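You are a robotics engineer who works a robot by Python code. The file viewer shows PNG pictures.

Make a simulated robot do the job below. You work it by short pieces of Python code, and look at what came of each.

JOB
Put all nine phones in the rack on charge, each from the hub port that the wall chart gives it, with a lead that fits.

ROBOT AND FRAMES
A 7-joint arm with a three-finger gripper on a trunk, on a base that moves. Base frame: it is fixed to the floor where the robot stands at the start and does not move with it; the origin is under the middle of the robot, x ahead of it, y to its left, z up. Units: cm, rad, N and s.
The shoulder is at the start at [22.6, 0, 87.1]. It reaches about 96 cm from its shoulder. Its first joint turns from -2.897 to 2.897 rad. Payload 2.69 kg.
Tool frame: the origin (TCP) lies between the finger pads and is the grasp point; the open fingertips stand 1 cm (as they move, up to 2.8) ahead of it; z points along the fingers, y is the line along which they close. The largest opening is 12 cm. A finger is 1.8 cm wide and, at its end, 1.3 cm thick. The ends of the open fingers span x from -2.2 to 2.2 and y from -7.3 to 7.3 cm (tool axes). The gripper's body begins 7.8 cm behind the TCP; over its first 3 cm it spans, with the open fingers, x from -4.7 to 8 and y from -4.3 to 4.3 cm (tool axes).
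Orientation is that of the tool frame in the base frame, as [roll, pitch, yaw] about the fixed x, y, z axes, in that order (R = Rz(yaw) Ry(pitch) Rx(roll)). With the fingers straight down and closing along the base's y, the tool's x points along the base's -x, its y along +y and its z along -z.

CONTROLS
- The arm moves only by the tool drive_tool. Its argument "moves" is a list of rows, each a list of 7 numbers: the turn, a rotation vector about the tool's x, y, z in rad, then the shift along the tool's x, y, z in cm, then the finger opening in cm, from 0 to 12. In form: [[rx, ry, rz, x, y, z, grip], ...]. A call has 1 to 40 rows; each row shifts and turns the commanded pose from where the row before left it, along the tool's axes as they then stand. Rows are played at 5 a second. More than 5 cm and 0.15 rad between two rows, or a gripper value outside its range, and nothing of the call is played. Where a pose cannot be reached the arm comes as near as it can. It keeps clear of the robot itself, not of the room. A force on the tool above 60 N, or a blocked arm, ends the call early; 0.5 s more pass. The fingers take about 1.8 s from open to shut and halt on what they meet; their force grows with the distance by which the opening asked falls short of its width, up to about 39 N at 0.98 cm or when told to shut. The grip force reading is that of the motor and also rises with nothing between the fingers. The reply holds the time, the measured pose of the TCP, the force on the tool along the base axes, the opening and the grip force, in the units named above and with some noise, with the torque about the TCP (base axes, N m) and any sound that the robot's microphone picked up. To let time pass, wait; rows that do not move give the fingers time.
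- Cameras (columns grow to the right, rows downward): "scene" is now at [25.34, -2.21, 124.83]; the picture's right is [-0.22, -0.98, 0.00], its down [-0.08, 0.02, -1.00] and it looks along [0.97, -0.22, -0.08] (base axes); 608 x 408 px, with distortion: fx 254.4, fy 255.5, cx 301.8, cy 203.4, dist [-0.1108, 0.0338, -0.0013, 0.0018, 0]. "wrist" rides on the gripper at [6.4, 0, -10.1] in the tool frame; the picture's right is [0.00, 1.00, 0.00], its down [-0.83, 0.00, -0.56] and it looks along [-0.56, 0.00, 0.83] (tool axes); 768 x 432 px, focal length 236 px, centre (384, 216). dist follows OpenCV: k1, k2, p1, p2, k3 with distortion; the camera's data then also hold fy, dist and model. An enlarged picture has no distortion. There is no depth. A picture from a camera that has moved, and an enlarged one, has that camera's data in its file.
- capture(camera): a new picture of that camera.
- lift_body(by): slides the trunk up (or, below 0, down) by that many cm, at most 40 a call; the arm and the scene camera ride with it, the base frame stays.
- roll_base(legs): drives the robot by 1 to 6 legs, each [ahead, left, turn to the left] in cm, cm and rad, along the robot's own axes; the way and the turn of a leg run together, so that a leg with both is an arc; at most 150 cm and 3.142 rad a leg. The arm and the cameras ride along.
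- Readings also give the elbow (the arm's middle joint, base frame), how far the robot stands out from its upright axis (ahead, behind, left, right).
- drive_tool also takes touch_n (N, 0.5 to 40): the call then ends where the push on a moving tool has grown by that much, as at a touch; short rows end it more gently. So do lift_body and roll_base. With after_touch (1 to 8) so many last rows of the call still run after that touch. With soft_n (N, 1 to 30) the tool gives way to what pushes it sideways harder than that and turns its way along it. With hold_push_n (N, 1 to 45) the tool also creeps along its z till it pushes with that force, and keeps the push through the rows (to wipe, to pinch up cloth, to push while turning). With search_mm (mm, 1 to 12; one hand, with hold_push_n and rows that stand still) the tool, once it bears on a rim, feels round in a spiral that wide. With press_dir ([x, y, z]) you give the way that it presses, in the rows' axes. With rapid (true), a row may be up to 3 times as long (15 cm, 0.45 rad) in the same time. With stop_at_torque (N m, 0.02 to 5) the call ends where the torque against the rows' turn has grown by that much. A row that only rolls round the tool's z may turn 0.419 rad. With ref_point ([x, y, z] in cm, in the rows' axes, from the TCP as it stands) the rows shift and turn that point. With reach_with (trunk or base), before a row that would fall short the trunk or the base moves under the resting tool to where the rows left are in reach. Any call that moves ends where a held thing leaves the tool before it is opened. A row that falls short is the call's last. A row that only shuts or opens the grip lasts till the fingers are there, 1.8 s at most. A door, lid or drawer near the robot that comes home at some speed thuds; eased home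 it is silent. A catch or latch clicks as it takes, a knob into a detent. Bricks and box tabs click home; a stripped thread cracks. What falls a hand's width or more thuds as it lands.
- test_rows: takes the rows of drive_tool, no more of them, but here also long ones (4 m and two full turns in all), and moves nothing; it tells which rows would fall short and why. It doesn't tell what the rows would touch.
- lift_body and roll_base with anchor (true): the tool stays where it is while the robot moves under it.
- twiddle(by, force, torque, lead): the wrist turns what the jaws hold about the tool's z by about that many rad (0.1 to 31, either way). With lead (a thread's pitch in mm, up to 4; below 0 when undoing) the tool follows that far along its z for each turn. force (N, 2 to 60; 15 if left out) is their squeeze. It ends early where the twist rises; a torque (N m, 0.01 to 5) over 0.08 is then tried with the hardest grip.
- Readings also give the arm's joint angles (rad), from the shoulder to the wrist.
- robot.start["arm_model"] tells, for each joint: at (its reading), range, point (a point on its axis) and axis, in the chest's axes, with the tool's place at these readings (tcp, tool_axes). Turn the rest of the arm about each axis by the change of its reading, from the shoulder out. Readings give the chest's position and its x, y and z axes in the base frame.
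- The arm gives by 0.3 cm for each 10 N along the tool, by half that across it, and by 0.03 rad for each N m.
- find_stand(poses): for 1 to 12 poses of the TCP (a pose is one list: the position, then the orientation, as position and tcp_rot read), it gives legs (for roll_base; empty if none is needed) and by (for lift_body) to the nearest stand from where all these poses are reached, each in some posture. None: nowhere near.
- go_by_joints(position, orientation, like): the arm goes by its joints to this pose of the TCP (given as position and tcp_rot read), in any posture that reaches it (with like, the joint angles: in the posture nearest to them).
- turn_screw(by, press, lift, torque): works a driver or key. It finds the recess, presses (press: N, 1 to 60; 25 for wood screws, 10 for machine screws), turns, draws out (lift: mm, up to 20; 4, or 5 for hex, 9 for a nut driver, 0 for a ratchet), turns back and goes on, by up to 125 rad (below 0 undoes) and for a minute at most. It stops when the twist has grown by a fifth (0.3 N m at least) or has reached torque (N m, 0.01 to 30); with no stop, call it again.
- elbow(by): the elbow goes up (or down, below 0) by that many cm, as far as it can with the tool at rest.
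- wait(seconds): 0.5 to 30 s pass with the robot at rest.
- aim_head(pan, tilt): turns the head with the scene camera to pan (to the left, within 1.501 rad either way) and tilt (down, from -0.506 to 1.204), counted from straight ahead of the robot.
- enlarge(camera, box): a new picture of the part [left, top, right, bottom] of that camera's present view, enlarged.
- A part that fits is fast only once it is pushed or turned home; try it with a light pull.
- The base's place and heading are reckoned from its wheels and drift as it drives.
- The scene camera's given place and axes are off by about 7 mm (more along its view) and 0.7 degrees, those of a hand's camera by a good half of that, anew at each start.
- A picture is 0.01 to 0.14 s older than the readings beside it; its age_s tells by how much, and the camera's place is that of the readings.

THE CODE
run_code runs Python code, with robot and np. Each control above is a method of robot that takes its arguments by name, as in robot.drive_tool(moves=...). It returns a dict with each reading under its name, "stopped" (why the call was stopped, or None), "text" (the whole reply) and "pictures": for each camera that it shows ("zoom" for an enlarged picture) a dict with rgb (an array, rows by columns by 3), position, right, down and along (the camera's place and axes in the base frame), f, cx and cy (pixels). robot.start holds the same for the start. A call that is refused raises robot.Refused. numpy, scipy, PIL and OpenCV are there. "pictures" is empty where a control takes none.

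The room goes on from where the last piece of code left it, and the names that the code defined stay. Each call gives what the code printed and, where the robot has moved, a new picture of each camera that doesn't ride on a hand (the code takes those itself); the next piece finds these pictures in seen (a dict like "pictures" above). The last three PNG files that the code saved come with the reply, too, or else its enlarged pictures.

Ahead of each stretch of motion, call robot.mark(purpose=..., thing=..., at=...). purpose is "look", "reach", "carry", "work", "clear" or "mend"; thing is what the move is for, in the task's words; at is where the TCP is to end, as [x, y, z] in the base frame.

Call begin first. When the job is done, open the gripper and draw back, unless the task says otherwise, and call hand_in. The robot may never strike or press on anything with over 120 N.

Request:
begin()

```text
The code runs in /workdir/runs/start0.
time: 0.0
position: [54.81, 13.31, 96.92]
tcp_rot: [-3.14, 0.0, 3.14]
wrist_force: [0.1, -0.1, -0.4]
torque: [-0.02, 0.04, -0.01]
opening: 12.02
grip_force: 0.0
joint angles: [-1.461, 1.972, 0.901, 1.88, 0.923, 2.011, 2.433]
elbow: [28.72, 31.91, 103.37]
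trunk travel left (down, up): [-44.8, 16.5]
robot x, y, heading: [-0.01, 0.08, 0.003]
stands out: [59.9, 30.6, 39.2, 30.6]
chest position: [12.67, -0.05, 87.07]
chest axes: [[1.0, 0.0, 0.0], [0.0, 1.0, 0.0], [0.0, 0.0, 1.0]]
head pan, tilt: [-0.223, 0.08]
at 0 s; pictures: scene
```

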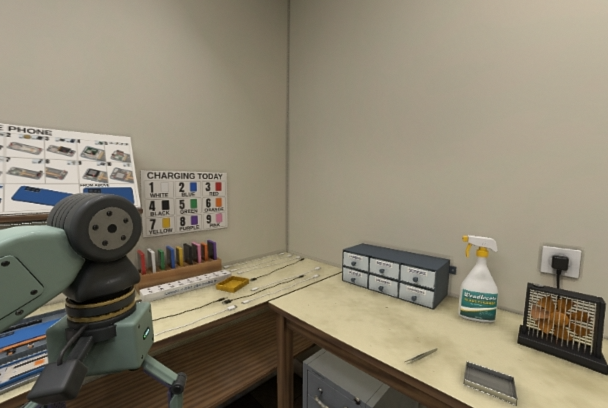

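```python
print(robot.start.keys())
print(robot.start['text'] if 'text' in robot.start else '')
print(robot.start['arm_model'])
from PIL import Image
def save(p,name): Image.fromarray(p['rgb']).save(name)
r=robot.enlarge(camera='scene',box=[130,160,240,240]); save(r['pictures']['zoom'],'a.png')
print({k:v for k,v in r['pictures']['zoom'].items() if k!='rgb'}, r['pictures']['zoom']['rgb'].shape)
r=robot.enlarge(camera='scene',box=[120,225,340,345]); save(r['pictures']['zoom'],'b.png')
r=robot.capture(camera='wrist'); save(r['pictures']['wrist'],'c.png')
print({k:v for k,v in r['pictures']['wrist'].items() if k!='rgb'})
print(r['text'])
```

```text
dict_keys(['stopped', 'text', 'time', 'position', 'tcp_rot', 'wrist_force', 'torque', 'opening', 'grip_force', 'joint angles', 'elbow', 'trunk travel left (down, up)', 'robot x, y, heading', 'stands out', 'chest position', 'chest axes', 'head pan, tilt', 'pictures', 'arm_model'])
time: 0.0
position: [54.81, 13.31, 96.92]
tcp_rot: [-3.14, 0.0, 3.14]
wrist_force: [0.1, -0.1, -0.4]
torque: [-0.02, 0.04, -0.01]
opening: 12.02
grip_force: 0.0
joint angles: [-1.461, 1.972, 0.901, 1.88, 0.923, 2.011, 2.433]
elbow: [28.72, 31.91, 103.37]
trunk travel left (down, up): [-44.8, 16.5]
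robot x, y, heading: [-0.01, 0.08, 0.003]
stands out: [59.9, 30.6, 39.2, 30.6]
chest position: [12.67, -0.05, 87.07]
chest axes: [[1.0, 0.0, 0.0], [0.0, 1.0, 0.0], [0.0, 0.0, 1.0]]
head pan, tilt: [-0.223, 0.08]
{'at': [-1.46171, 1.97152, 0.90094, 1.88024, 0.92363, 2.00992, 2.43247], 'range': [[-2.86234, 2.86234], [-1.15192, 2.16421], [-2.56563, 2.56563], [0.03491, 2.56563], [-2.86234, 2.86234], [-2.00713, 2.00713], [-3.00197, 3.00197]], 'point': [[10.0, 0.0, 10.0], [10.0, 0.0, 0.0], [11.08, 9.88, 4.21], [16.27, 31.8, 16.06], [25.32, 27.73, 22.89], [42.13, 13.31, 33.31], [42.13, 13.3, 26.31]], 'axis': [[0.0, 0.0, -1.0], [0.9941, -0.1089, 0.0], [0.1003, 0.9153, 0.3902], [0.6505, 0.2364, -0.7218], [0.6866, -0.5894, 0.4256], [0.6513, 0.7588, 0.0002], [0.0005, -0.0002, -1.0]], 'slides': [False, False, False, False, False, False, False], 'tcp': [42.14, 13.3, 9.77], 'tool_axes': [[-1.0, 0.0002, -0.0005], [0.0002, 1.0, -0.0002], [0.0005, -0.0002, -1.0]]}
{'position': array([ 25.34,  -2.21, 124.83]), 'right': array([-0.2217, -0.9751,  0.    ]), 'down': array([-0.078 ,  0.0177, -0.9968]), 'along': array([ 0.972, -0.221, -0.08 ]), 'f': 1239.2, 'cx': 897.8, 'cy': 221.1, 'age_s': 0.082} (410, 608, 3)
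{'position': array([ 48.35,  13.18, 107.08]), 'right': array([-4.1e-03,  1.0e+00,  8.0e-04]), 'down': array([0.8307, 0.0029, 0.5567]), 'along': array([ 0.5567,  0.0029, -0.8307]), 'f': 235.6, 'cx': 384.0, 'cy': 216.0, 'age_s': 0.086}
taken
at 0 s; pictures: a.png, b.png, c.png
```

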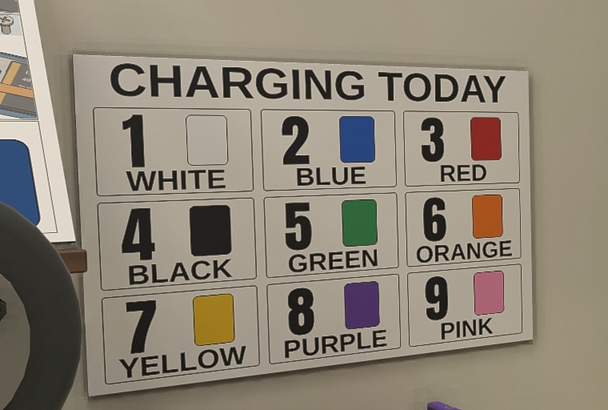

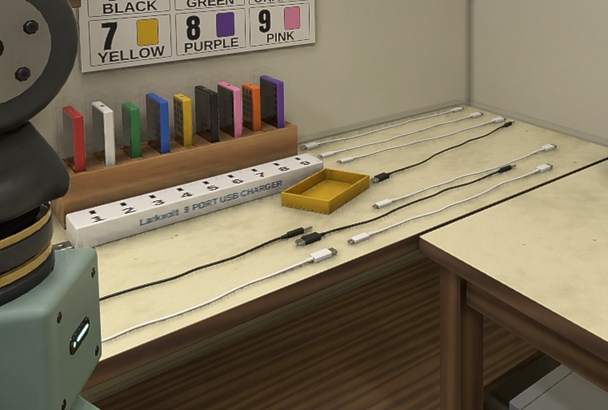

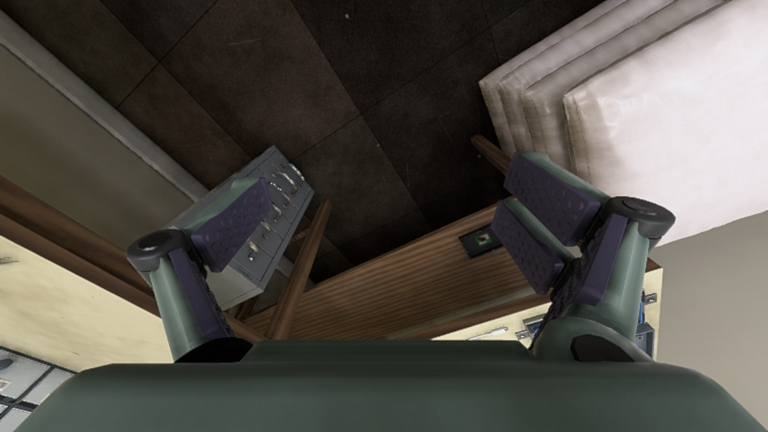

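```python
robot.mark(purpose='look',thing='bench with rack, hub and leads',at=[54.8,13.3,96.9])
r=robot.aim_head(pan=0.35,tilt=0.45)
print(r['text'])
r=robot.capture(camera='scene'); p=r['pictures']['scene']; print({k:v for k,v in p.items() if k!='rgb'})
```

```text
time: 1.4
position: [54.81, 13.31, 96.92]
tcp_rot: [-3.14, 0.0, 3.14]
wrist_force: [-0.2, -0.2, -0.4]
torque: [-0.02, 0.01, 0.0]
opening: 12.02
grip_force: 0.2
joint angles: [-1.463, 1.972, 0.901, 1.88, 0.923, 2.011, 2.433]
elbow: [28.72, 31.91, 103.37]
trunk travel left (down, up): [-44.8, 16.5]
robot x, y, heading: [-0.01, 0.08, 0.003]
stands out: [59.9, 30.6, 39.2, 30.6]
chest position: [12.67, -0.05, 87.07]
chest axes: [[1.0, 0.0, 0.0], [0.0, 1.0, 0.0], [0.0, 0.0, 1.0]]
head pan, tilt: [0.349, 0.45]
{'position': array([ 24.93,   3.4 , 121.1 ]), 'right': array([ 0.3424, -0.9396,  0.    ]), 'down': array([-0.409 , -0.149 , -0.9003]), 'along': array([ 0.8459,  0.3082, -0.4353]), 'f': 254.4, 'cx': 301.8, 'cy': 203.4, 'fy': 255.5, 'dist': array([-0.1108,  0.0338, -0.0013,  0.0018,  0.    ]), 'model': 'radial', 'age_s': 0.064}
at 1 s; pictures: scene
```

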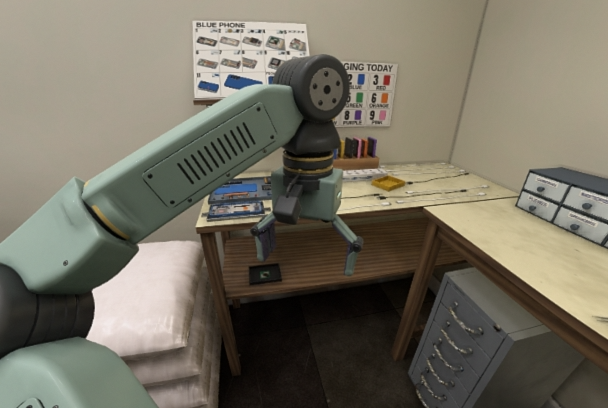

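```python
import cv2
from scipy.spatial.transform import Rotation as Rot
def ray(p,u,v):
    f=p['f']; fy=p.get('fy',f)
    if 'dist' in p and p['dist'] is not None and np.any(p['dist']):
        K=np.array([[f,0,p['cx']],[0,fy,p['cy']],[0,0,1.]])
        q=cv2.undistortPointsIter(np.array([[[u,v]]],float),K,np.array(p['dist'],float),None,None,(cv2.TERM_CRITERIA_COUNT|cv2.TERM_CRITERIA_EPS,100,1e-9))[0,0]
    else: q=[(u-p['cx'])/f,(v-p['cy'])/fy]
    d=np.array(p['right'])*q[0]+np.array(p['down'])*q[1]+np.array(p['along'])
    return np.array(p['position'],float),d/np.linalg.norm(d)
def onz(p,u,v,z):
    o,d=ray(p,u,v); return o+d*(z-o[2])/d[2]
def proj(p,X):
    X=np.atleast_2d(np.array(X,float))-np.array(p['position'])
    c=np.stack([X@np.array(p['right']),X@np.array(p['down']),X@np.array(p['along'])],1)
    f=p['f']; fy=p.get('fy',f)
    x=c[:,0]/c[:,2]; y=c[:,1]/c[:,2]
    if 'dist' in p and p['dist'] is not None and np.any(p['dist']):
        k1,k2,p1,p2,k3=p['dist']; r2=x*x+y*y; k=1+k1*r2+k2*r2**2+k3*r2**3
        x,y=x*k+2*p1*x*y+p2*(r2+2*x*x), y*k+p1*(r2+2*y*y)+2*p2*x*y
    return np.stack([x*f+p['cx'],y*fy+p['cy']],1).squeeze()
def tri(obs):
    A=np.zeros((3,3));b=np.zeros(3);R=[]
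    for p,u,v in obs:
        o,d=ray(p,u,v); M=np.eye(3)-np.outer(d,d); A+=M;b+=M@o;R.append((o,M))
    X=np.linalg.solve(A,b)
    return X,[round(float(np.linalg.norm(M@(X-o))),3) for o,M in R]
np.set_printoptions(precision=2,suppress=True,linewidth=160)
s1=p
for n,(u,v) in dict(foot1=(236,376),foot2=(398,359)).items(): print(n,onz(s1,u,v,0))
for z in (70,75,80,85):
    print(z,[onz(s1,u,v,z) for u,v in [(197,231),(424,207),(447,163),(516,198),(608,330)]])
r=robot.enlarge(camera='scene',box=[180,150,400,400]); save(r['pictures']['zoom'],'a.png'); za=r['pictures']['zoom']
r=robot.enlarge(camera='scene',box=[330,130,530,260]); save(r['pictures']['zoom'],'b.png'); zb=r['pictures']['zoom']
r=robot.enlarge(camera='scene',box=[340,190,608,408]); save(r['pictures']['zoom'],'c.png'); zc=r['pictures']['zoom']
```

```text
foot1 [76.31 54.95  0.  ]
foot2 [110.73 -15.9    0.  ]
70 [array([87.63, 69.09, 70.  ]), array([139.77, -14.32,  70.  ]), array([222.49, -35.96,  70.  ]), array([167.7 , -62.01,  70.  ]), array([ 84.18, -52.01,  70.  ])]
75 [array([81.49, 62.66, 75.  ]), array([128.53, -12.59,  75.  ]), array([203.16, -32.11,  75.  ]), array([153.73, -55.61,  75.  ]), array([ 78.39, -46.59,  75.  ])]
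80 [array([75.36, 56.23, 80.  ]), array([117.29, -10.85,  80.  ]), array([183.83, -28.26,  80.  ]), array([139.76, -49.21,  80.  ]), array([ 72.59, -41.16,  80.  ])]
85 [array([69.22, 49.81, 85.  ]), array([106.06,  -9.12,  85.  ]), array([164.5 , -24.41,  85.  ]), array([125.79, -42.81,  85.  ]), array([ 66.79, -35.74,  85.  ])]
at 1 s; pictures: a.png, b.png, c.png
```

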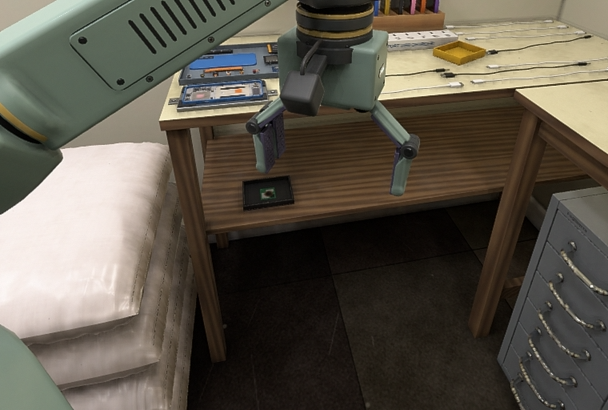

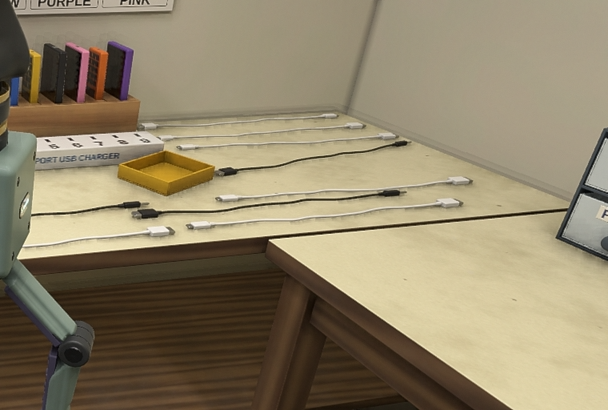

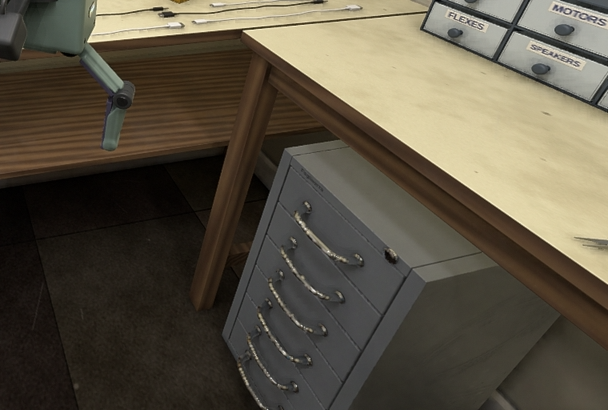

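```python
def zoom(cam,box,name=None):
    r=robot.enlarge(camera=cam,box=[int(round(b)) for b in box]); p=r['pictures']['zoom']
    if name: save(p,name)
    return p
z1=zoom('scene',[335,130,435,200],'a.png')
z2=zoom('scene',[410,150,510,215],'b.png')
z3=zoom('scene',[190,170,300,243],'c.png')
th=0.575
def toB(P): 
    P=np.array(P,float); c,s=np.cos(th),np.sin(th); return np.array([P[0]*c+P[1]*s,-P[0]*s+P[1]*c,P[2]])
for n,(u,v) in dict(corner=(160,122),e1=(400,107),e2=(510,97),t=(517,90),t2=(608,80)).items(): print(n,onz(za,u,v,80),toB(onz(za,u,v,80)))
for n,(u,v) in dict(e0=(30,258),e1=(270,240),e2=(560,210),t1=(450,370),wall=(347,110),w2=(140,122),w3=(560,190),l1=(145,126),l2=(165,138),l3=(185,147),l4=(228,172),l5=(225,198),l6=(145,213),l7=(198,226),l8=(130,205),l9=(160,231),r1=(330,116),r2=(355,126),r3=(388,135),r4=(402,143),r5=(460,180),r6=(392,193),r7=(450,202)).items(): print(n,toB(onz(zb,u,v,80)))
print('sack',[toB(onz(za,u,v,z)) for u,v,z in [(168,145,70),(137,315,70),(168,145,60),(137,315,60)]])
```

```text
corner [76.7  57.66 80.  ] [95.73  6.68 80.  ]
e1 [99.44 13.32 80.  ] [ 90.69 -42.9   80.  ]
e2 [112.6   -9.27  80.  ] [ 89.45 -69.02  80.  ]
t [116.99 -11.03  80.  ] [ 92.18 -72.88  80.  ]
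t2 [130.7 -32.6  80. ] [ 91.95 -98.44  80.  ]
e0 [ 94.65 -40.9   80.  ]
e1 [ 92.37 -72.77  80.  ]
e2 [  91.48 -118.66   80.  ]
t1 [ 64.72 -71.46  80.  ]
wall [ 140.36 -126.5    80.  ]
w2 [142.34 -81.49  80.  ]
w3 [  97.26 -126.04   80.  ]
l1 [139.82 -81.16  80.  ]
l2 [132.53 -81.13  80.  ]
l3 [127.31 -81.95  80.  ]
l4 [114.97 -82.03  80.  ]
l5 [105.8 -75.3  80. ]
l6 [103.6  -61.28  80.  ]
l7 [ 98.19 -66.1   80.  ]
l8 [106.59 -60.56  80.  ]
l9 [ 97.94 -60.34  80.  ]
r1 [ 137.55 -120.1    80.  ]
r2 [ 130.91 -119.99   80.  ]
r3 [ 124.97 -121.77   80.  ]
r4 [ 120.64 -120.6    80.  ]
r5 [ 103.91 -115.     80.  ]
r6 [ 101.92 -100.57   80.  ]
r7 [  97.25 -106.04   80.  ]
sack [array([102.49,   7.65,  70.  ]), array([61.36,  6.54, 70.  ]), array([118.09,  11.24,  60.  ]), array([68.91,  9.91, 60.  ])]
at 1 s; pictures: a.png, b.png, c.png
```

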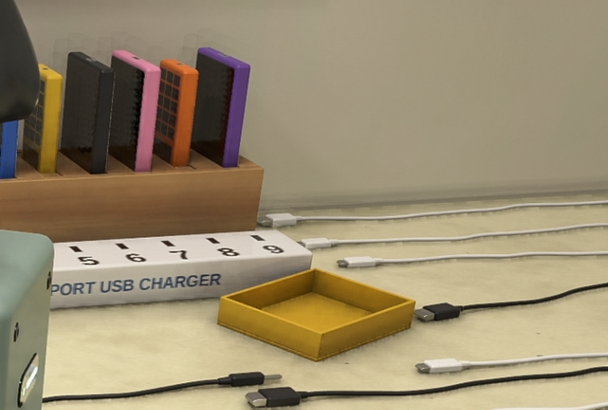

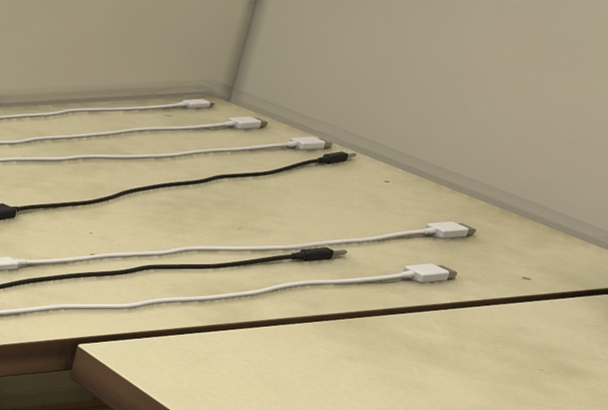

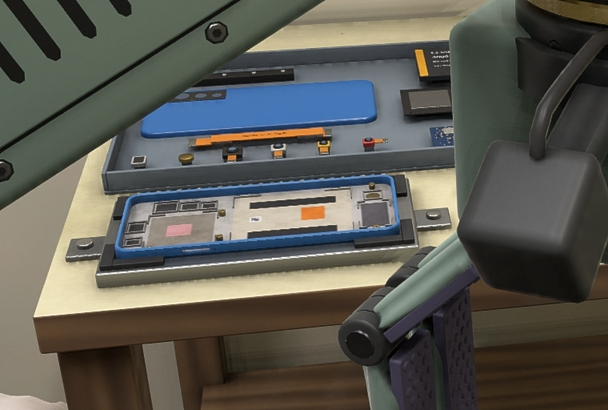

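```python
th=0.535
def toB(P): 
    P=np.array(P,float); c,s=np.cos(th),np.sin(th); return np.array([P[0]*c+P[1]*s,-P[0]*s+P[1]*c,P[2]])
def frB(P): 
    P=np.array(P,float); c,s=np.cos(th),np.sin(th); return np.array([P[0]*c-P[1]*s,P[0]*s+P[1]*c,P[2]])
print('cab',toB(onz(zc,223,345,0)),toB(onz(zc,195,305,0)),toB(onz(zc,212,310,0)), toB(onz(zc,245,32,80)), toB(onz(zc,608,325,80)))
tgt=frB([55,-32,0]); print(tgt)
h=th-0.003
ch=tgt[:2]-np.array([-0.01,0.08]); a=-h/2-0.003
leg=np.array([[np.cos(a),-np.sin(a)],[np.sin(a),np.cos(a)]])@ch*(h/2)/np.sin(h/2)
print(leg)
robot.mark(purpose='reach',thing='bench with the rack and hub',at=[float(x) for x in frB([55+54.8,-32+13.3,112.9])])
r=robot.lift_body(by=16); print(r['text'])
r=robot.roll_base(legs=[[float(leg[0]),float(leg[1]),float(h)]]); print(r['text'])
r=robot.aim_head(pan=-0.5,tilt=0.75); print(r['text'])
r=robot.capture(camera='wrist'); w1=r['pictures']['wrist']; save(w1,'a.png')
```

```text
cab [ 77.38 -70.03   0.  ] [ 87.85 -68.28   0.  ] [ 85.78 -72.1    0.  ] [ 94.67 -69.01  80.  ] [ 36.73 -64.84  80.  ]
[63.63  0.51  0.  ]
[ 62.2  -16.69]
time: 4.0
position: [54.74, 13.3, 112.9]
tcp_rot: [-3.14, 0.0, 3.14]
wrist_force: [-0.1, -0.4, 0.1]
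torque: [0.02, -0.01, -0.01]
opening: 12.02
grip_force: 0.0
joint angles: [-1.463, 1.972, 0.901, 1.88, 0.923, 2.011, 2.433]
elbow: [28.85, 32.02, 119.4]
trunk travel left (down, up): [-60.8, 0.5]
robot x, y, heading: [-0.01, 0.08, 0.003]
stands out: [59.9, 30.6, 39.2, 30.6]
chest position: [12.65, -0.04, 103.01]
chest axes: [[1.0, 0.0, -0.0001], [0.0, 1.0, 0.0], [0.0001, 0.0, 1.0]]
head pan, tilt: [0.349, 0.45]
time: 7.9
position: [105.89, 39.3, 112.86]
tcp_rot: [-3.14, 0.0, -2.615]
wrist_force: [-0.2, 0.2, -0.2]
torque: [-0.01, 0.01, -0.02]
opening: 12.02
grip_force: 0.0
joint angles: [-1.461, 1.972, 0.901, 1.88, 0.923, 2.011, 2.433]
elbow: [74.25, 42.65, 118.91]
trunk travel left (down, up): [-60.7, 0.6]
robot x, y, heading: [65.26, 0.77, 0.528]
stands out: [59.9, 30.6, 39.2, 30.6]
chest position: [76.13, 6.87, 103.04]
chest axes: [[0.8654, 0.501, -0.0002], [-0.501, 0.8654, -0.0001], [0.0001, 0.0002, 1.0]]
head pan, tilt: [0.349, 0.45]
time: 9.4
position: [105.9, 39.29, 112.87]
tcp_rot: [-3.14, 0.0, -2.615]
wrist_force: [-0.2, 0.4, 0.1]
torque: [-0.01, 0.01, -0.03]
opening: 12.02
grip_force: 0.1
joint angles: [-1.461, 1.972, 0.901, 1.878, 0.922, 2.011, 2.433]
elbow: [74.25, 42.65, 118.91]
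trunk travel left (down, up): [-60.7, 0.6]
robot x, y, heading: [65.29, 0.77, 0.528]
stands out: [59.9, 30.6, 39.2, 30.6]
chest position: [76.15, 6.87, 103.04]
chest axes: [[0.8654, 0.5011, 0.0], [-0.5011, 0.8654, 0.0], [0.0, 0.0, 1.0]]
head pan, tilt: [-0.497, 0.749]
at 9 s; pictures: scene, a.png
```

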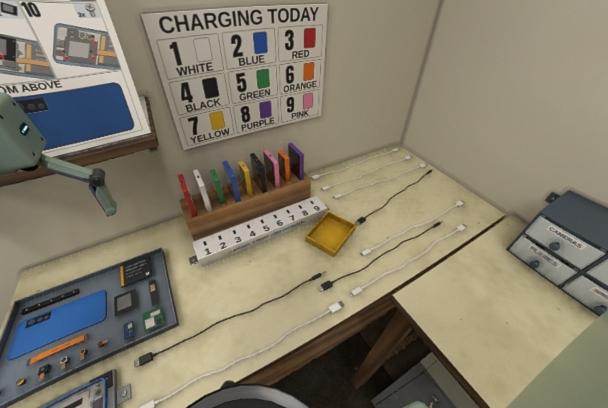

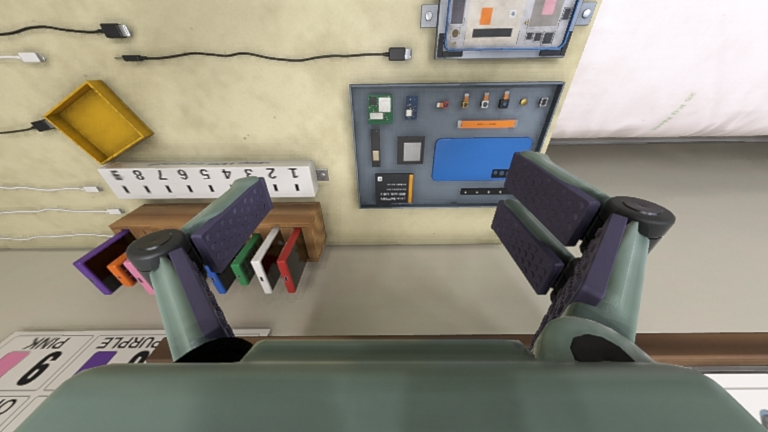

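```python
s2=robot.capture(camera='scene')['pictures']['scene']
z4=zoom('scene',[170,150,270,217],'a.png')
z5=zoom('scene',[230,130,330,197],'b.png')
z6=zoom('scene',[185,190,335,275],'c.png')
```

```text
at 9 s; pictures: a.png, b.png, c.png
```

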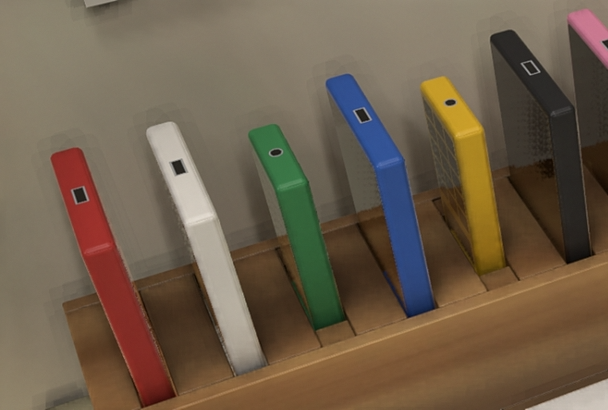

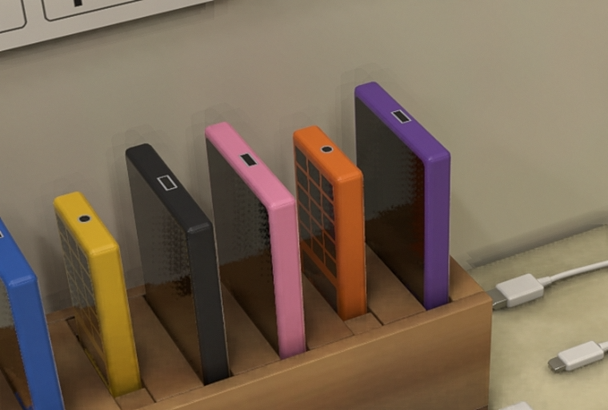

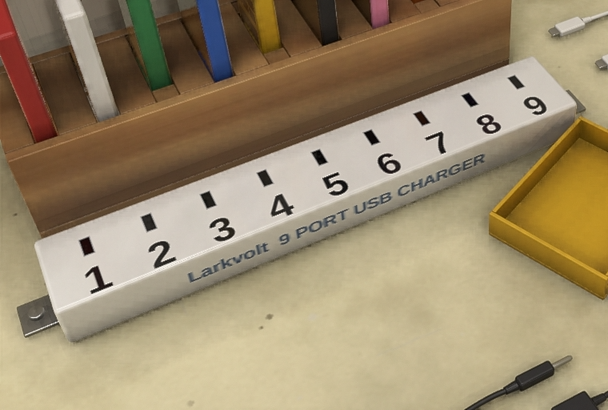

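```python
wz1=zoom('wrist',[200,205,330,300],'a.png')
wz2=zoom('wrist',[205,150,335,215],'b.png')
wz3=zoom('wrist',[85,150,215,215],'c.png')
print(wz1['rgb'].shape,wz1['f'],wz2['rgb'].shape,wz2['f'])
```

```text
(432, 768, 3) 1071.5 (432, 768, 3) 1392.0
at 9 s; pictures: a.png, b.png, c.png
```

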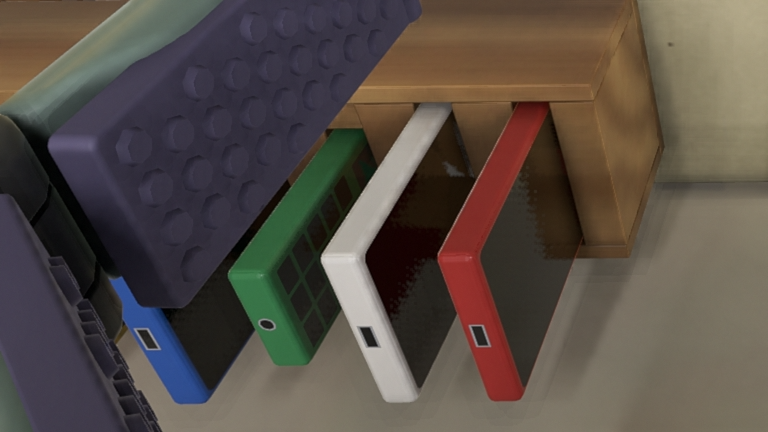

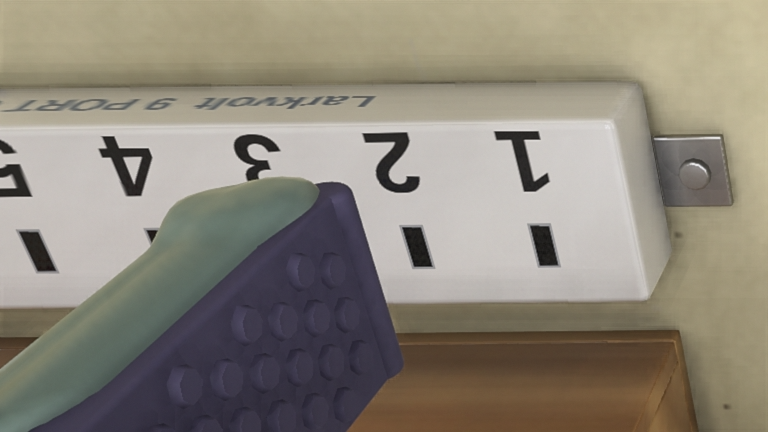

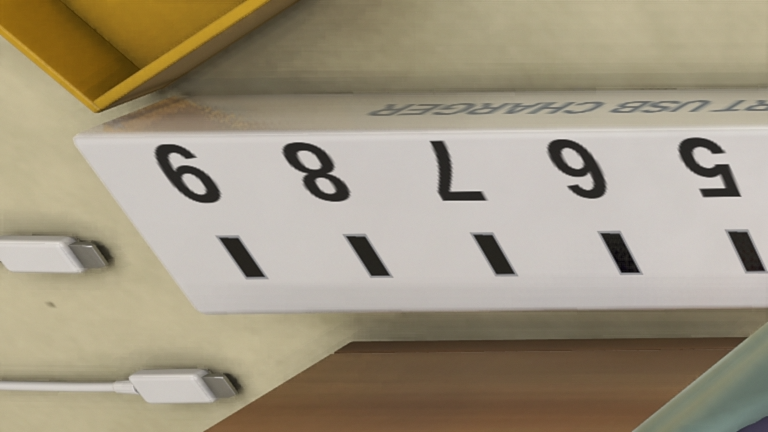

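```python
z7=zoom('scene',[295,160,395,227],'a.png')
z8=zoom('scene',[295,243,395,310],'b.png')
z9=zoom('scene',[375,135,475,202],'c.png')
```

```text
at 9 s; pictures: a.png, b.png, c.png
```

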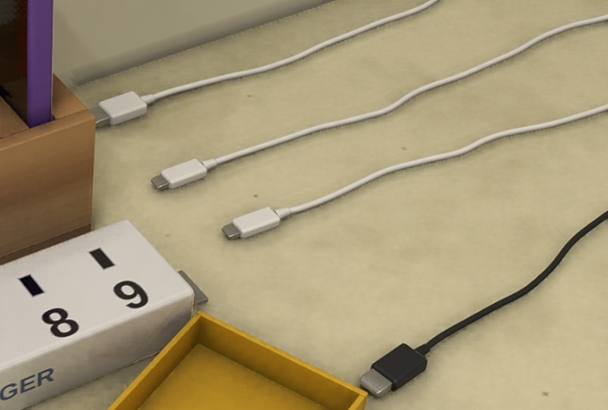

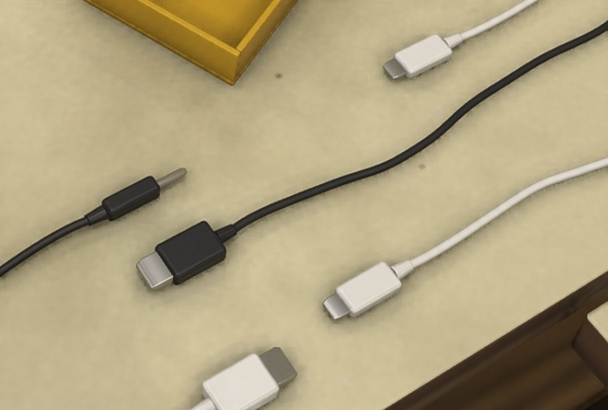

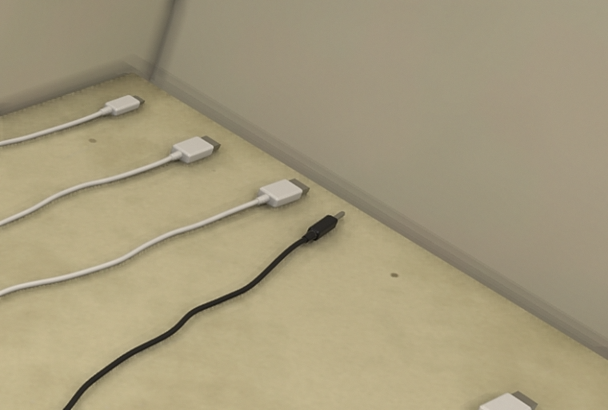

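```python
z10=zoom('scene',[395,185,495,252],'a.png')
wz4=zoom('wrist',[10,10,150,85],'b.png')
wz5=zoom('wrist',[330,0,470,75],'c.png')
```

```text
at 9 s; pictures: a.png, b.png, c.png
```

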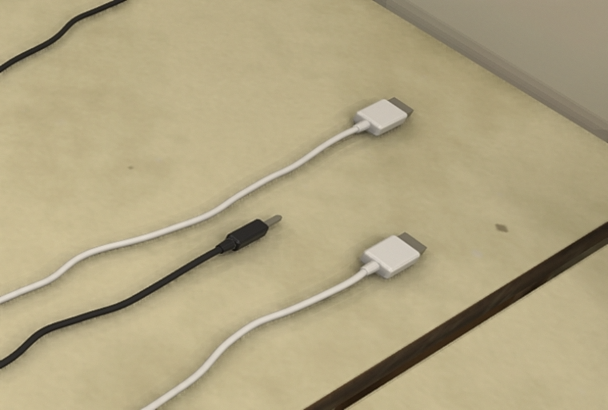

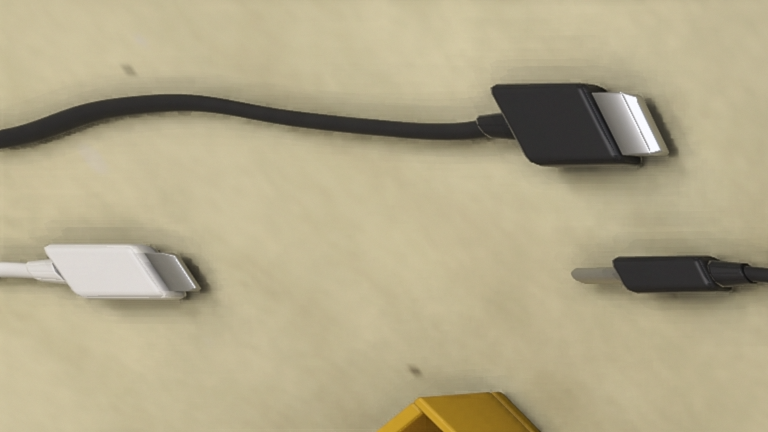

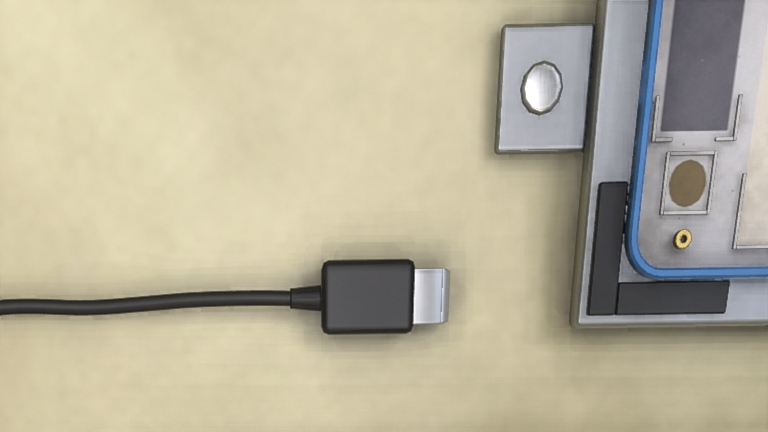

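```python
for n,o in dict(p1=[(z6,86,245),(wz2,544,245)],p2=[(z6,150,222),(wz2,418,247)],p5=[(z6,320,157),(wz3,747,251)],p7=[(z6,422,118),(wz3,493,254)],p9=[(z6,516,82),(wz3,243,257)],
  red=[(z4,80,196),(wz1,480,336)],white=[(z4,179,167),(wz1,368,337)],green=[(z4,276,153),(wz1,267,325)],blue=[(z4,362,115),(wz1,147,338)],
  spot=[(z8,279,75),(wz4,414,371)],spot2=[(z8,422,166),(wz4,128,70)],screw=[(z6,37,315),(wz2,695,174)],
  hubc=[(z6,60,312),(wz2,614,122)],hubc2=[(z6,36,243),(wz2,648,298)],rackc=[(z4,63,305),(wz1,628,246)],rackf=[(z6,9,160),(wz1,595,100)],rackbot=[(z6,42,235),(wz2,680,331)],
  redf=[(z4,97,245),(wz1,460,258)],redb=[(z4,66,151),(wz1,508,398)],greenf=[(z4,291,181),(wz1,250,274)],greenb=[(z4,262,127),(wz1,290,362)]).items():
    X,e=tri(o); print(n,toB(X),e)
print(toB(s2['position']),toB(w1['position']))
```

```text
p1 [122.73 -35.03  87.41] [0.064, 0.064]
p2 [122.91 -38.8   87.1 ] [0.051, 0.051]
p5 [122.96 -49.84  87.07] [0.026, 0.026]
p7 [122.96 -57.17  87.11] [0.007, 0.007]
p9 [123.01 -64.5   87.08] [0.023, 0.023]
red [132.13 -35.07  99.09] [0.086, 0.086]
white [132.17 -38.8   99.08] [0.092, 0.092]
green [132.24 -42.48  98.45] [0.058, 0.058]
blue [132.2  -46.16  99.05] [0.083, 0.083]
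spot [106.41 -63.09  83.8 ] [0.043, 0.043]
spot2 [100.27 -65.47  83.8 ] [0.065, 0.065]
screw [121.87 -31.19  84.29] [0.024, 0.024]
hubc [119.33 -32.6   86.68] [0.076, 0.076]
hubc2 [124.67 -32.46  87.03] [0.053, 0.053]
rackc [135.59 -32.57  91.57] [0.259, 0.259]
rackf [128.56 -32.74  90.6 ] [0.071, 0.071]
rackbot [127.41 -32.6   84.5 ] [0.184, 0.184]
redf [128.9  -35.06  98.88] [0.184, 0.184]
redb [135.73 -35.07  98.82] [0.158, 0.158]
greenf [130.21 -42.5   98.23] [0.171, 0.171]
greenb [134.23 -42.43  98.42] [0.129, 0.129]
[ 79.71 -37.28 134.18] [104.64 -20.15 123.18]
at 9 s; pictures: none, as the robot has not moved
```

```python
ZT=83.8
B=lambda p,u,v,z: toB(onz(p,u,v,z))
print('blackA corners',[B(wz5,u,v,ZT+0.8) for u,v in [(322,260),(414,260),(414,328),(322,328)]], 'tip',[B(wz5,u,v,ZT+0.62) for u,v in [(449,269),(449,320)]],'relief',B(wz5,291,298,ZT+.4))
P=dict(W1_A=(z7,121,103),W2_C=(z7,183,170),W3_C=(z7,255,218),K1_A=(z7,400,360),W4_C=(z8,423,50),K2_A=(z8,191,246),W5_C=(z8,368,284),K3_B=(z8,130,193),W6_A=(z8,240,378),
 W1_C=(z9,122,102),W2_A=(z9,193,146),W3_A=(z9,281,190),K1_B=(z9,322,225),W4_A=(z10,381,113),K2_B=(z10,247,232),W5_A=(z10,392,252),K3_A=(wz5,368,294),W6_C=(s2,148,405))
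for k,(p,u,v) in P.items(): print(k,B(p,u,v,ZT+0.75))
print('wall',B(z9,135,72,ZT),B(z9,0,120,ZT),B(z9,608,357,ZT),B(z7,75,85,ZT),B(z10,608,145,ZT), B(w1,400,245,ZT))
print('edge',B(z8,385,410,ZT),B(z8,608,275,ZT),B(z10,305,408,ZT),B(z10,608,222,ZT), 'tbl2',B(s2,392,294,ZT))
print('tray',[B(s2,u,v,ZT+1.8) for u,v in [(306,237),(328,212),(355,224),(333,251)]])
print('blue tray',[B(w1,u,v,ZT+1.5) for u,v in [(350,84),(358,208),(565,82)]], 'jig',B(w1,434,57,ZT+1),B(w1,420,27,ZT))
print('shelf',tri([(s2,156,135),(w1,150,335)]))
for z in (100,105,110): print(z,B(s2,157,137,z),B(s2,146,96,z),B(w1,400,335,z),B(w1,160,337,z))
a=zoom('scene',[0,0,220,220],'a.png'); b=zoom('scene',[90,330,210,408],'b.png'); c=zoom('wrist',[0,280,270,432],'c.png')
```

```text
blackA corners [array([103.43, -19.53,  84.6 ]), array([103.45, -17.3 ,  84.6 ]), array([104.83, -17.24,  84.6 ]), array([104.81, -19.53,  84.6 ])] tip [array([103.63, -16.42,  84.42]), array([104.67, -16.36,  84.42])] relief [104.19 -20.29  84.2 ]
W1_A [135.42 -73.14  84.55]
W2_C [129.02 -72.97  84.55]
W3_C [124.15 -74.05  84.55]
K1_A [113.05 -74.18  84.55]
W4_C [104.12 -68.53  84.55]
K2_A [101.39 -55.46  84.55]
W5_C [ 97.08 -60.18  84.55]
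K3_B [104.33 -54.65  84.55]
W6_A [ 96.46 -54.23  84.55]
W1_C [ 135.25 -108.79   84.55]
W2_A [ 129.09 -108.86   84.55]
W3_A [ 122.92 -109.83   84.55]
K1_B [ 119.19 -109.05   84.55]
W4_A [ 103.72 -104.27   84.55]
K2_B [101.43 -91.2   84.55]
W5_A [ 97.26 -96.11  84.55]
K3_A [104.12 -18.4   84.55]
W6_C [ 96.54 -17.91  84.55]
wall [ 138.6  -113.54   83.8 ] [ 138.32 -101.15   83.8 ] [ 103.92 -113.73   83.8 ] [138.92 -72.31  83.8 ] [  96.84 -113.34   83.8 ] [138.66 -16.89  83.8 ]
edge [ 93.4  -58.17  83.8 ] [ 93.37 -68.41  83.8 ] [ 93.61 -85.67  83.8 ] [  93.67 -107.95   83.8 ] tbl2 [ 92.8  -66.65  83.8 ]
tray [array([114.29, -57.65,  85.6 ]), array([118.94, -67.17,  85.6 ]), array([111.84, -70.88,  85.6 ]), array([107.53, -61.09,  85.6 ])]
blue tray [array([107.61, -24.97,  85.3 ]), array([128.13, -25.24,  85.3 ]), array([107.56,   5.17,  85.3 ])] jig [104.53 -13.42  84.8 ] [101.26 -15.43  83.8 ]
shelf (array([119.7 ,  30.93, 116.23]), [0.92, 0.92])
100 [156.89 -31.92 100.  ] [197.09 -30.88 100.  ] [145.77 -17.57 100.  ] [146.18 -60.89 100.  ]
105 [145.6 -32.7 105. ] [179.92 -31.82 105.  ] [136.9  -18.13 105.  ] [137.22 -52.1  105.  ]
110 [134.31 -33.49 110.  ] [162.75 -32.76 110.  ] [128.03 -18.68 110.  ] [128.26 -43.31 110.  ]
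at 9 s; pictures: a.png, b.png, c.png
```

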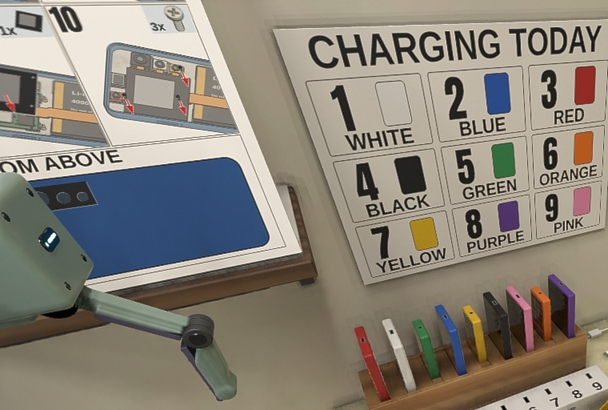

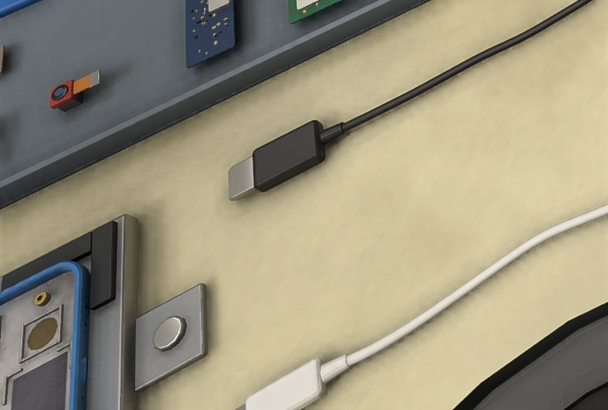

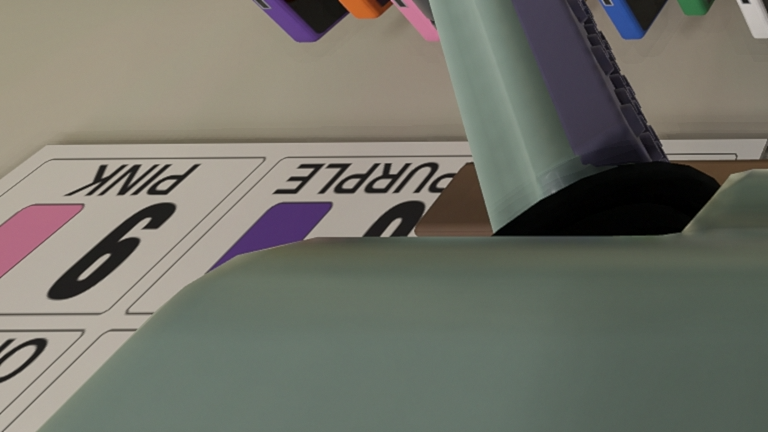

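```python
print('shelf',[ (toB(tri(o)[0]),tri(o)[1]) for o in ([(a,314,260),(c,470,162)],[(a,316,280),(c,470,162)],[(a,364,284),(c,765,141)])])
print('chart',B(a,364,284,104),B(c,765,141,104))
f1=zoom('wrist',[470,130,690,330],'a.png'); f2=zoom('wrist',[110,160,300,370],'b.png'); f3=zoom('scene',[0,85,150,235],'c.png')
def pose(r): return np.array(r['position'],float),Rot.from_euler('xyz',r['tcp_rot']).as_matrix()
r=robot.wait(seconds=0.5) if False else None
```

```text
shelf [(array([119.76, -34.39, 115.62]), [0.773, 0.773]), (array([119.15, -34.05, 115.03]), [0.045, 0.045]), (array([138.49, -37.67, 103.34]), [0.119, 0.119])]
chart [137.49 -37.68 104.  ] [137.15 -36.99 104.  ]
at 9 s; pictures: a.png, b.png, c.png
```

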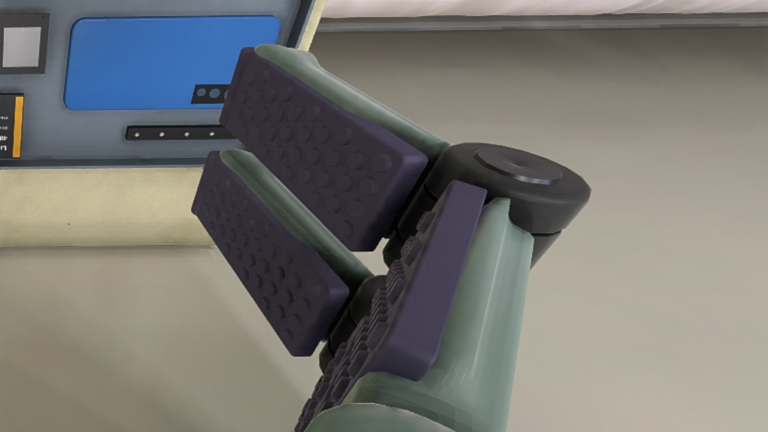

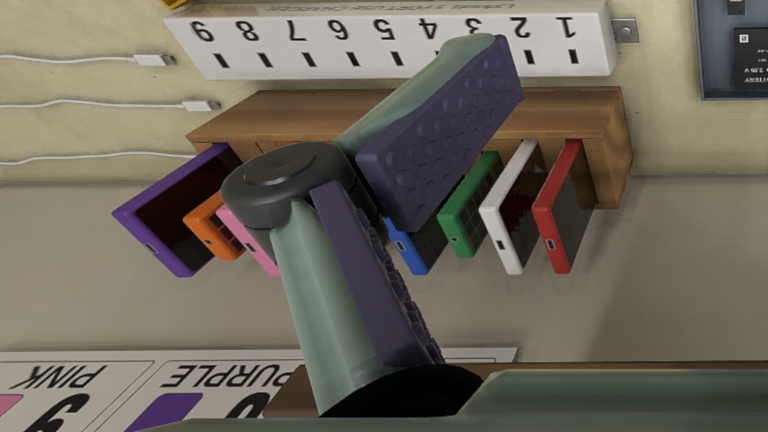

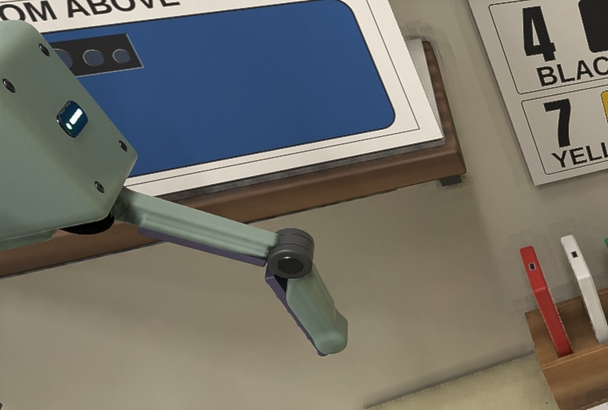

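```python
CAMP=np.array([6.4,0,-10.1]); 
r0=r=robot.capture(camera='wrist')
Pt=np.array([105.9,39.29,112.87]); Rt=Rot.from_euler('xyz',[-3.14,0,-2.615]).as_matrix()
print(Rt.T@(w1['position']-Pt),Rt.T@w1['right'],Rt.T@w1['down'],Rt.T@w1['along'])
def ony(p,u,v,y):
    o,d=ray(p,u,v); o=Rt.T@(o-Pt); d=Rt.T@d
    return o+d*(y-o[1])/d[1]
for p,y,L in [(f1,6,[(243,47),(219,122),(405,152),(352,250),(208,152),(191,212),(328,288),(293,356)]),(f2,-6,[(503,35),(524,98),(378,153),(420,232)])]:
    for u,v in L: print(ony(p,u,v,y))
AM=robot.start['arm_model']
Q0=np.array(AM['at']); RNG=np.array(AM['range']); PTS=np.array(AM['point']); AX=np.array(AM['axis']); AX/=np.linalg.norm(AX,axis=1)[:,None]
TCP0=np.array(AM['tcp']); TA0=np.array(AM['tool_axes']).T
def rodr(a,t):
    K=np.array([[0,-a[2],a[1]],[a[2],0,-a[0]],[-a[1],a[0],0]]); return np.eye(3)+np.sin(t)*K+(1-np.cos(t))*K@K
def fk(q):
    R=np.eye(3); t=np.zeros(3); P=[];A=[]
    for i in range(7):
        P.append(R@PTS[i]+t); A.append(R@AX[i])
        Ri=rodr(AX[i],q[i]-Q0[i]); t=t+R@(PTS[i]-Ri@PTS[i]); R=R@Ri
    return R@TCP0+t,R@TA0,np.array(P),np.array(A)
p,R,P,A=fk(np.zeros(7)); print(p);print(R);print(P);print(A)
print(r0['text'], r0.keys())
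```

```text
[  6.49  -0.02 -10.31] [ 0.  1. -0.] [-0.83  0.   -0.56] [-0.56  0.    0.83]
[2.94 6.   0.32]
[1.16 6.   0.33]
[ 3.06  6.   -4.34]
[ 1.34  6.   -4.37]
[0.32 6.   0.4 ]
[-1.43  6.    0.32]
[ 0.49  6.   -4.33]
[-1.16  6.   -4.39]
[ 1.6  -6.    0.46]
[-0.23 -6.    0.54]
[ 1.67 -6.   -4.19]
[-0.13 -6.   -4.21]
[ 10.01  -0.   -95.54]
[[-1.  0.  0.]
 [ 0.  1. -0.]
 [-0. -0. -1.]]
[[ 10.     0.    10.  ]
 [ 10.     0.     0.  ]
 [ 10.     0.   -10.79]
 [ 13.53  -0.   -36.  ]
 [ 10.01   0.   -47.52]
 [ 10.01  -0.01 -72.  ]
 [ 10.01  -0.   -79.  ]]
[[ 0.  0. -1.]
 [-0. -1.  0.]
 [ 0. -0. -1.]
 [-0. -1.  0.]
 [ 0. -0. -1.]
 [-0. -1.  0.]
 [ 0. -0. -1.]]
taken dict_keys(['stopped', 'text', 'taken', 'pictures'])
at 9 s; pictures: none, as the robot has not moved
```

```python
import time
RB=Rot.from_euler('z',th).as_matrix()   # bench axes in base frame
last=dict(position=[105.9,39.29,112.87],tcp_rot=[-3.14,0,-2.615]); last['joint angles']=[-1.461,1.972,0.901,1.878,0.922,2.011,2.433]; last['chest position']=[76.15,6.87,103.04]; last['chest axes']=[[0.8654,0.5011,0],[-0.5011,0.8654,0],[0,0,1]]
def chest(r=None):
    r=r or last
    return RB.T@np.array(r['chest position']),RB.T@np.array(r['chest axes']).T
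def fkB(q,r=None):
    c,C=chest(r); p,R,P,A=fk(q); return c+C@p,C@R,P@C.T+c,A@C.T
def ikB(p,R,q,it=60,r=None):
    q=np.array(q,float)
    for k in range(it):
        pp,RR,P,A=fkB(q,r)
        e=np.r_[p-pp,30*Rot.from_matrix(R@RR.T).as_rotvec()]
        if np.linalg.norm(e)<0.01: return q,0.
        J=np.vstack([np.cross(A,pp-P).T,30*A.T])
        dq=J.T@np.linalg.solve(J@J.T+1.0*np.eye(6),e); m=np.abs(dq).max()
        if m>0.3: dq*=0.3/m
        q=np.clip(q+dq,RNG[:,0],RNG[:,1])
    return q,np.linalg.norm(e)
def hand(az,lean=0,roll=0):
    # tool x (camera side) points to azimuth az (deg, bench frame); top of the hand leans to that side by lean
    a=np.radians(az); x=np.array([np.cos(a),np.sin(a),0]); z=np.array([0,0,-1.]); y=np.cross(z,x)
    R=np.stack([x,y,z],1)
    return R@Rot.from_euler('y',-np.radians(lean)).as_matrix()@Rot.from_euler('x',np.radians(roll)).as_matrix()
print(hand(-90,25))
def sols(p,R,n=40,seed=0):
    rs=np.random.RandomState(seed); out=[]
    for i in range(n):
        q,e=ikB(np.array(p,float),R,rs.uniform(RNG[:,0],RNG[:,1])*0.8)
        if e<0.05: out.append(q)
    return out
print(fkB(np.array(last['joint angles']))[0],toB(last['position']))
for n,p,R in [('W6A',(96.5,-53,86.7),hand(-90)),('piv',(122,-31,90),hand(-90,25)),('red',(132.2,-35.5,103.5),hand(-90,25)),('purple',(132.2,-65,103.5),hand(-90,25)),('W1A',(135,-74.5,86.7),hand(90,0,0))]:
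    S=sols(p,R); print(n,len(S))
    for q in sorted(S,key=lambda q:fkB(q)[2][3][1])[::2]: print('   ',q,fkB(q)[2][3])
```

```text
[[ 0.   -1.   -0.  ]
 [-0.91 -0.    0.42]
 [-0.42  0.   -0.91]]
[111.29 -20.05 112.86] [111.13 -20.19 112.87]
W6A 19
    [ 2.01  1.3  -1.19  2.56  1.73 -2.01 -1.06] [ 66.6  -65.91  94.52]
    [ 2.01  1.3  -1.19  2.56  1.73 -2.01 -1.06] [ 66.6  -65.91  94.51]
    [ 2.12  1.62 -1.31  2.56 -1.32  1.67  2.01] [ 62.74 -65.21 105.81]
    [ 2.23  2.16 -1.44  2.56  2.02 -1.15 -1.32] [ 63.3  -58.34 123.55]
    [ 2.23  2.16 -1.44  2.56 -1.12  1.15  1.82] [ 63.29 -58.33 123.55]
    [-0.33  1.3   1.19  2.56 -1.73 -2.01  2.49] [113.26 -25.08  94.5 ]
    [-0.33  1.3   1.19  2.56  1.41  2.01 -0.65] [113.25 -25.07  94.5 ]
    [-0.33  1.3   1.19  2.56  1.41  2.01 -0.65] [113.25 -25.07  94.5 ]
    [-0.55  2.16  1.44  2.56 -2.02 -1.15  2.75] [106.2  -20.8  123.54]
    [-0.5   1.88  1.38  2.56  1.24  1.42 -0.5 ] [110.76 -20.04 114.53]
piv 21
    [ 1.2   1.82 -1.5   2.01  2.14 -1.22 -0.83] [ 94.51 -64.44 112.04]
    [ 1.19  2.16 -1.73  2.01 -0.65  0.96  2.04] [ 93.31 -59.8  122.7 ]
    [ 1.19  2.16 -1.73  2.01 -0.65  0.96  2.04] [ 93.31 -59.8  122.7 ]
    [-2.15 -1.15  2.12  2.01 -1.47  1.88  2.53] [ 99.59 -59.8   90.09]
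    [-2.15 -1.15  2.12  2.01  1.67 -1.88 -0.61] [ 99.6  -59.79  90.09]
    [ 0.91  1.05 -0.9   2.01  1.59 -2.01 -0.6 ] [100.71 -57.07  86.95]
    [ 0.91  1.05 -0.9   2.01  1.59 -2.01 -0.6 ] [100.71 -57.07  86.95]
    [ 0.91  1.05 -0.9   2.01  1.59 -2.01 -0.6 ] [100.71 -57.07  86.95]
    [-0.84  2.16  1.73  2.01  1.29  1.58  0.5 ] [101.93 -13.09 122.7 ]
    [-0.85  1.74  1.45  2.01 -1.59 -2.01 -2.71] [105.26  -8.95 109.38]
    [-0.85  1.74  1.45  2.01  1.55  2.01  0.43] [105.26  -8.95 109.37]
red 16
    [ 0.96  1.8  -1.26  1.44  2.14 -1.67 -0.95] [101.47 -59.82 112.31]
    [ 1.01  2.11 -1.6   1.44 -0.63  1.44  1.98] [ 98.26 -57.49 121.45]
    [ 0.78  1.48 -0.84  1.44  1.75 -2.01 -0.81] [106.35 -56.69 102.18]
    [ 0.78  1.48 -0.84  1.44  1.75 -2.01 -0.81] [106.35 -56.69 102.18]
    [ 0.78  1.48 -0.84  1.44  1.75 -2.01 -0.81] [106.35 -56.69 102.18]
    [ 1.    2.16 -1.66  1.44 -0.56  1.41  1.93] [ 97.86 -56.65 122.91]
    [ 1.    2.16 -1.66  1.44  2.58 -1.41 -1.21] [ 97.87 -56.64 122.91]
    [-0.57  2.05  1.53  1.44 -1.75 -2.01 -2.41] [107.96 -19.11 119.69]
purple 7
    [ 0.95  1.88 -1.53  0.56 -0.99  1.99  1.35] [101.48 -59.05 114.27]
    [ 0.91  2.04 -2.12  0.56 -0.47  1.88  1.22] [101.42 -57.36 117.67]
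    [ 0.83  2.12 -2.53  0.56 -0.13  1.85  1.12] [102.16 -55.58 119.28]
    [0.45 2.09 2.37 0.56 0.96 1.98 0.81] [106.96 -49.77 118.75]
W1A 16
    [ 0.96  1.55 -1.21  0.7   1.28 -1.78  1.27] [102.2  -60.77 103.6 ]
    [ 0.88  1.43 -0.79  0.7  -2.3   1.91 -1.95] [103.72 -59.3  100.29]
    [ 0.85  1.4  -0.68  0.7   0.72 -1.94  1.16] [104.24 -58.71  99.59]
    [ 0.82  1.97 -2.57  0.7   2.6  -1.37  1.11] [103.66 -56.93 114.4 ]
    [ 0.43  1.38  0.6   0.7  -0.64 -1.96  0.73] [110.61 -50.19  99.15]
    [ 0.38  1.43  0.8   0.7  -0.85 -1.91  0.67] [111.37 -48.96 100.34]
    [ 0.31  1.53  1.16  0.7  -1.22 -1.8   0.6 ] [112.25 -47.29 103.12]
    [ 0.3   1.82  1.96  0.7  -2.03 -1.52  0.62] [111.53 -46.98 110.53]
at 9 s; pictures: none, as the robot has not moved
```

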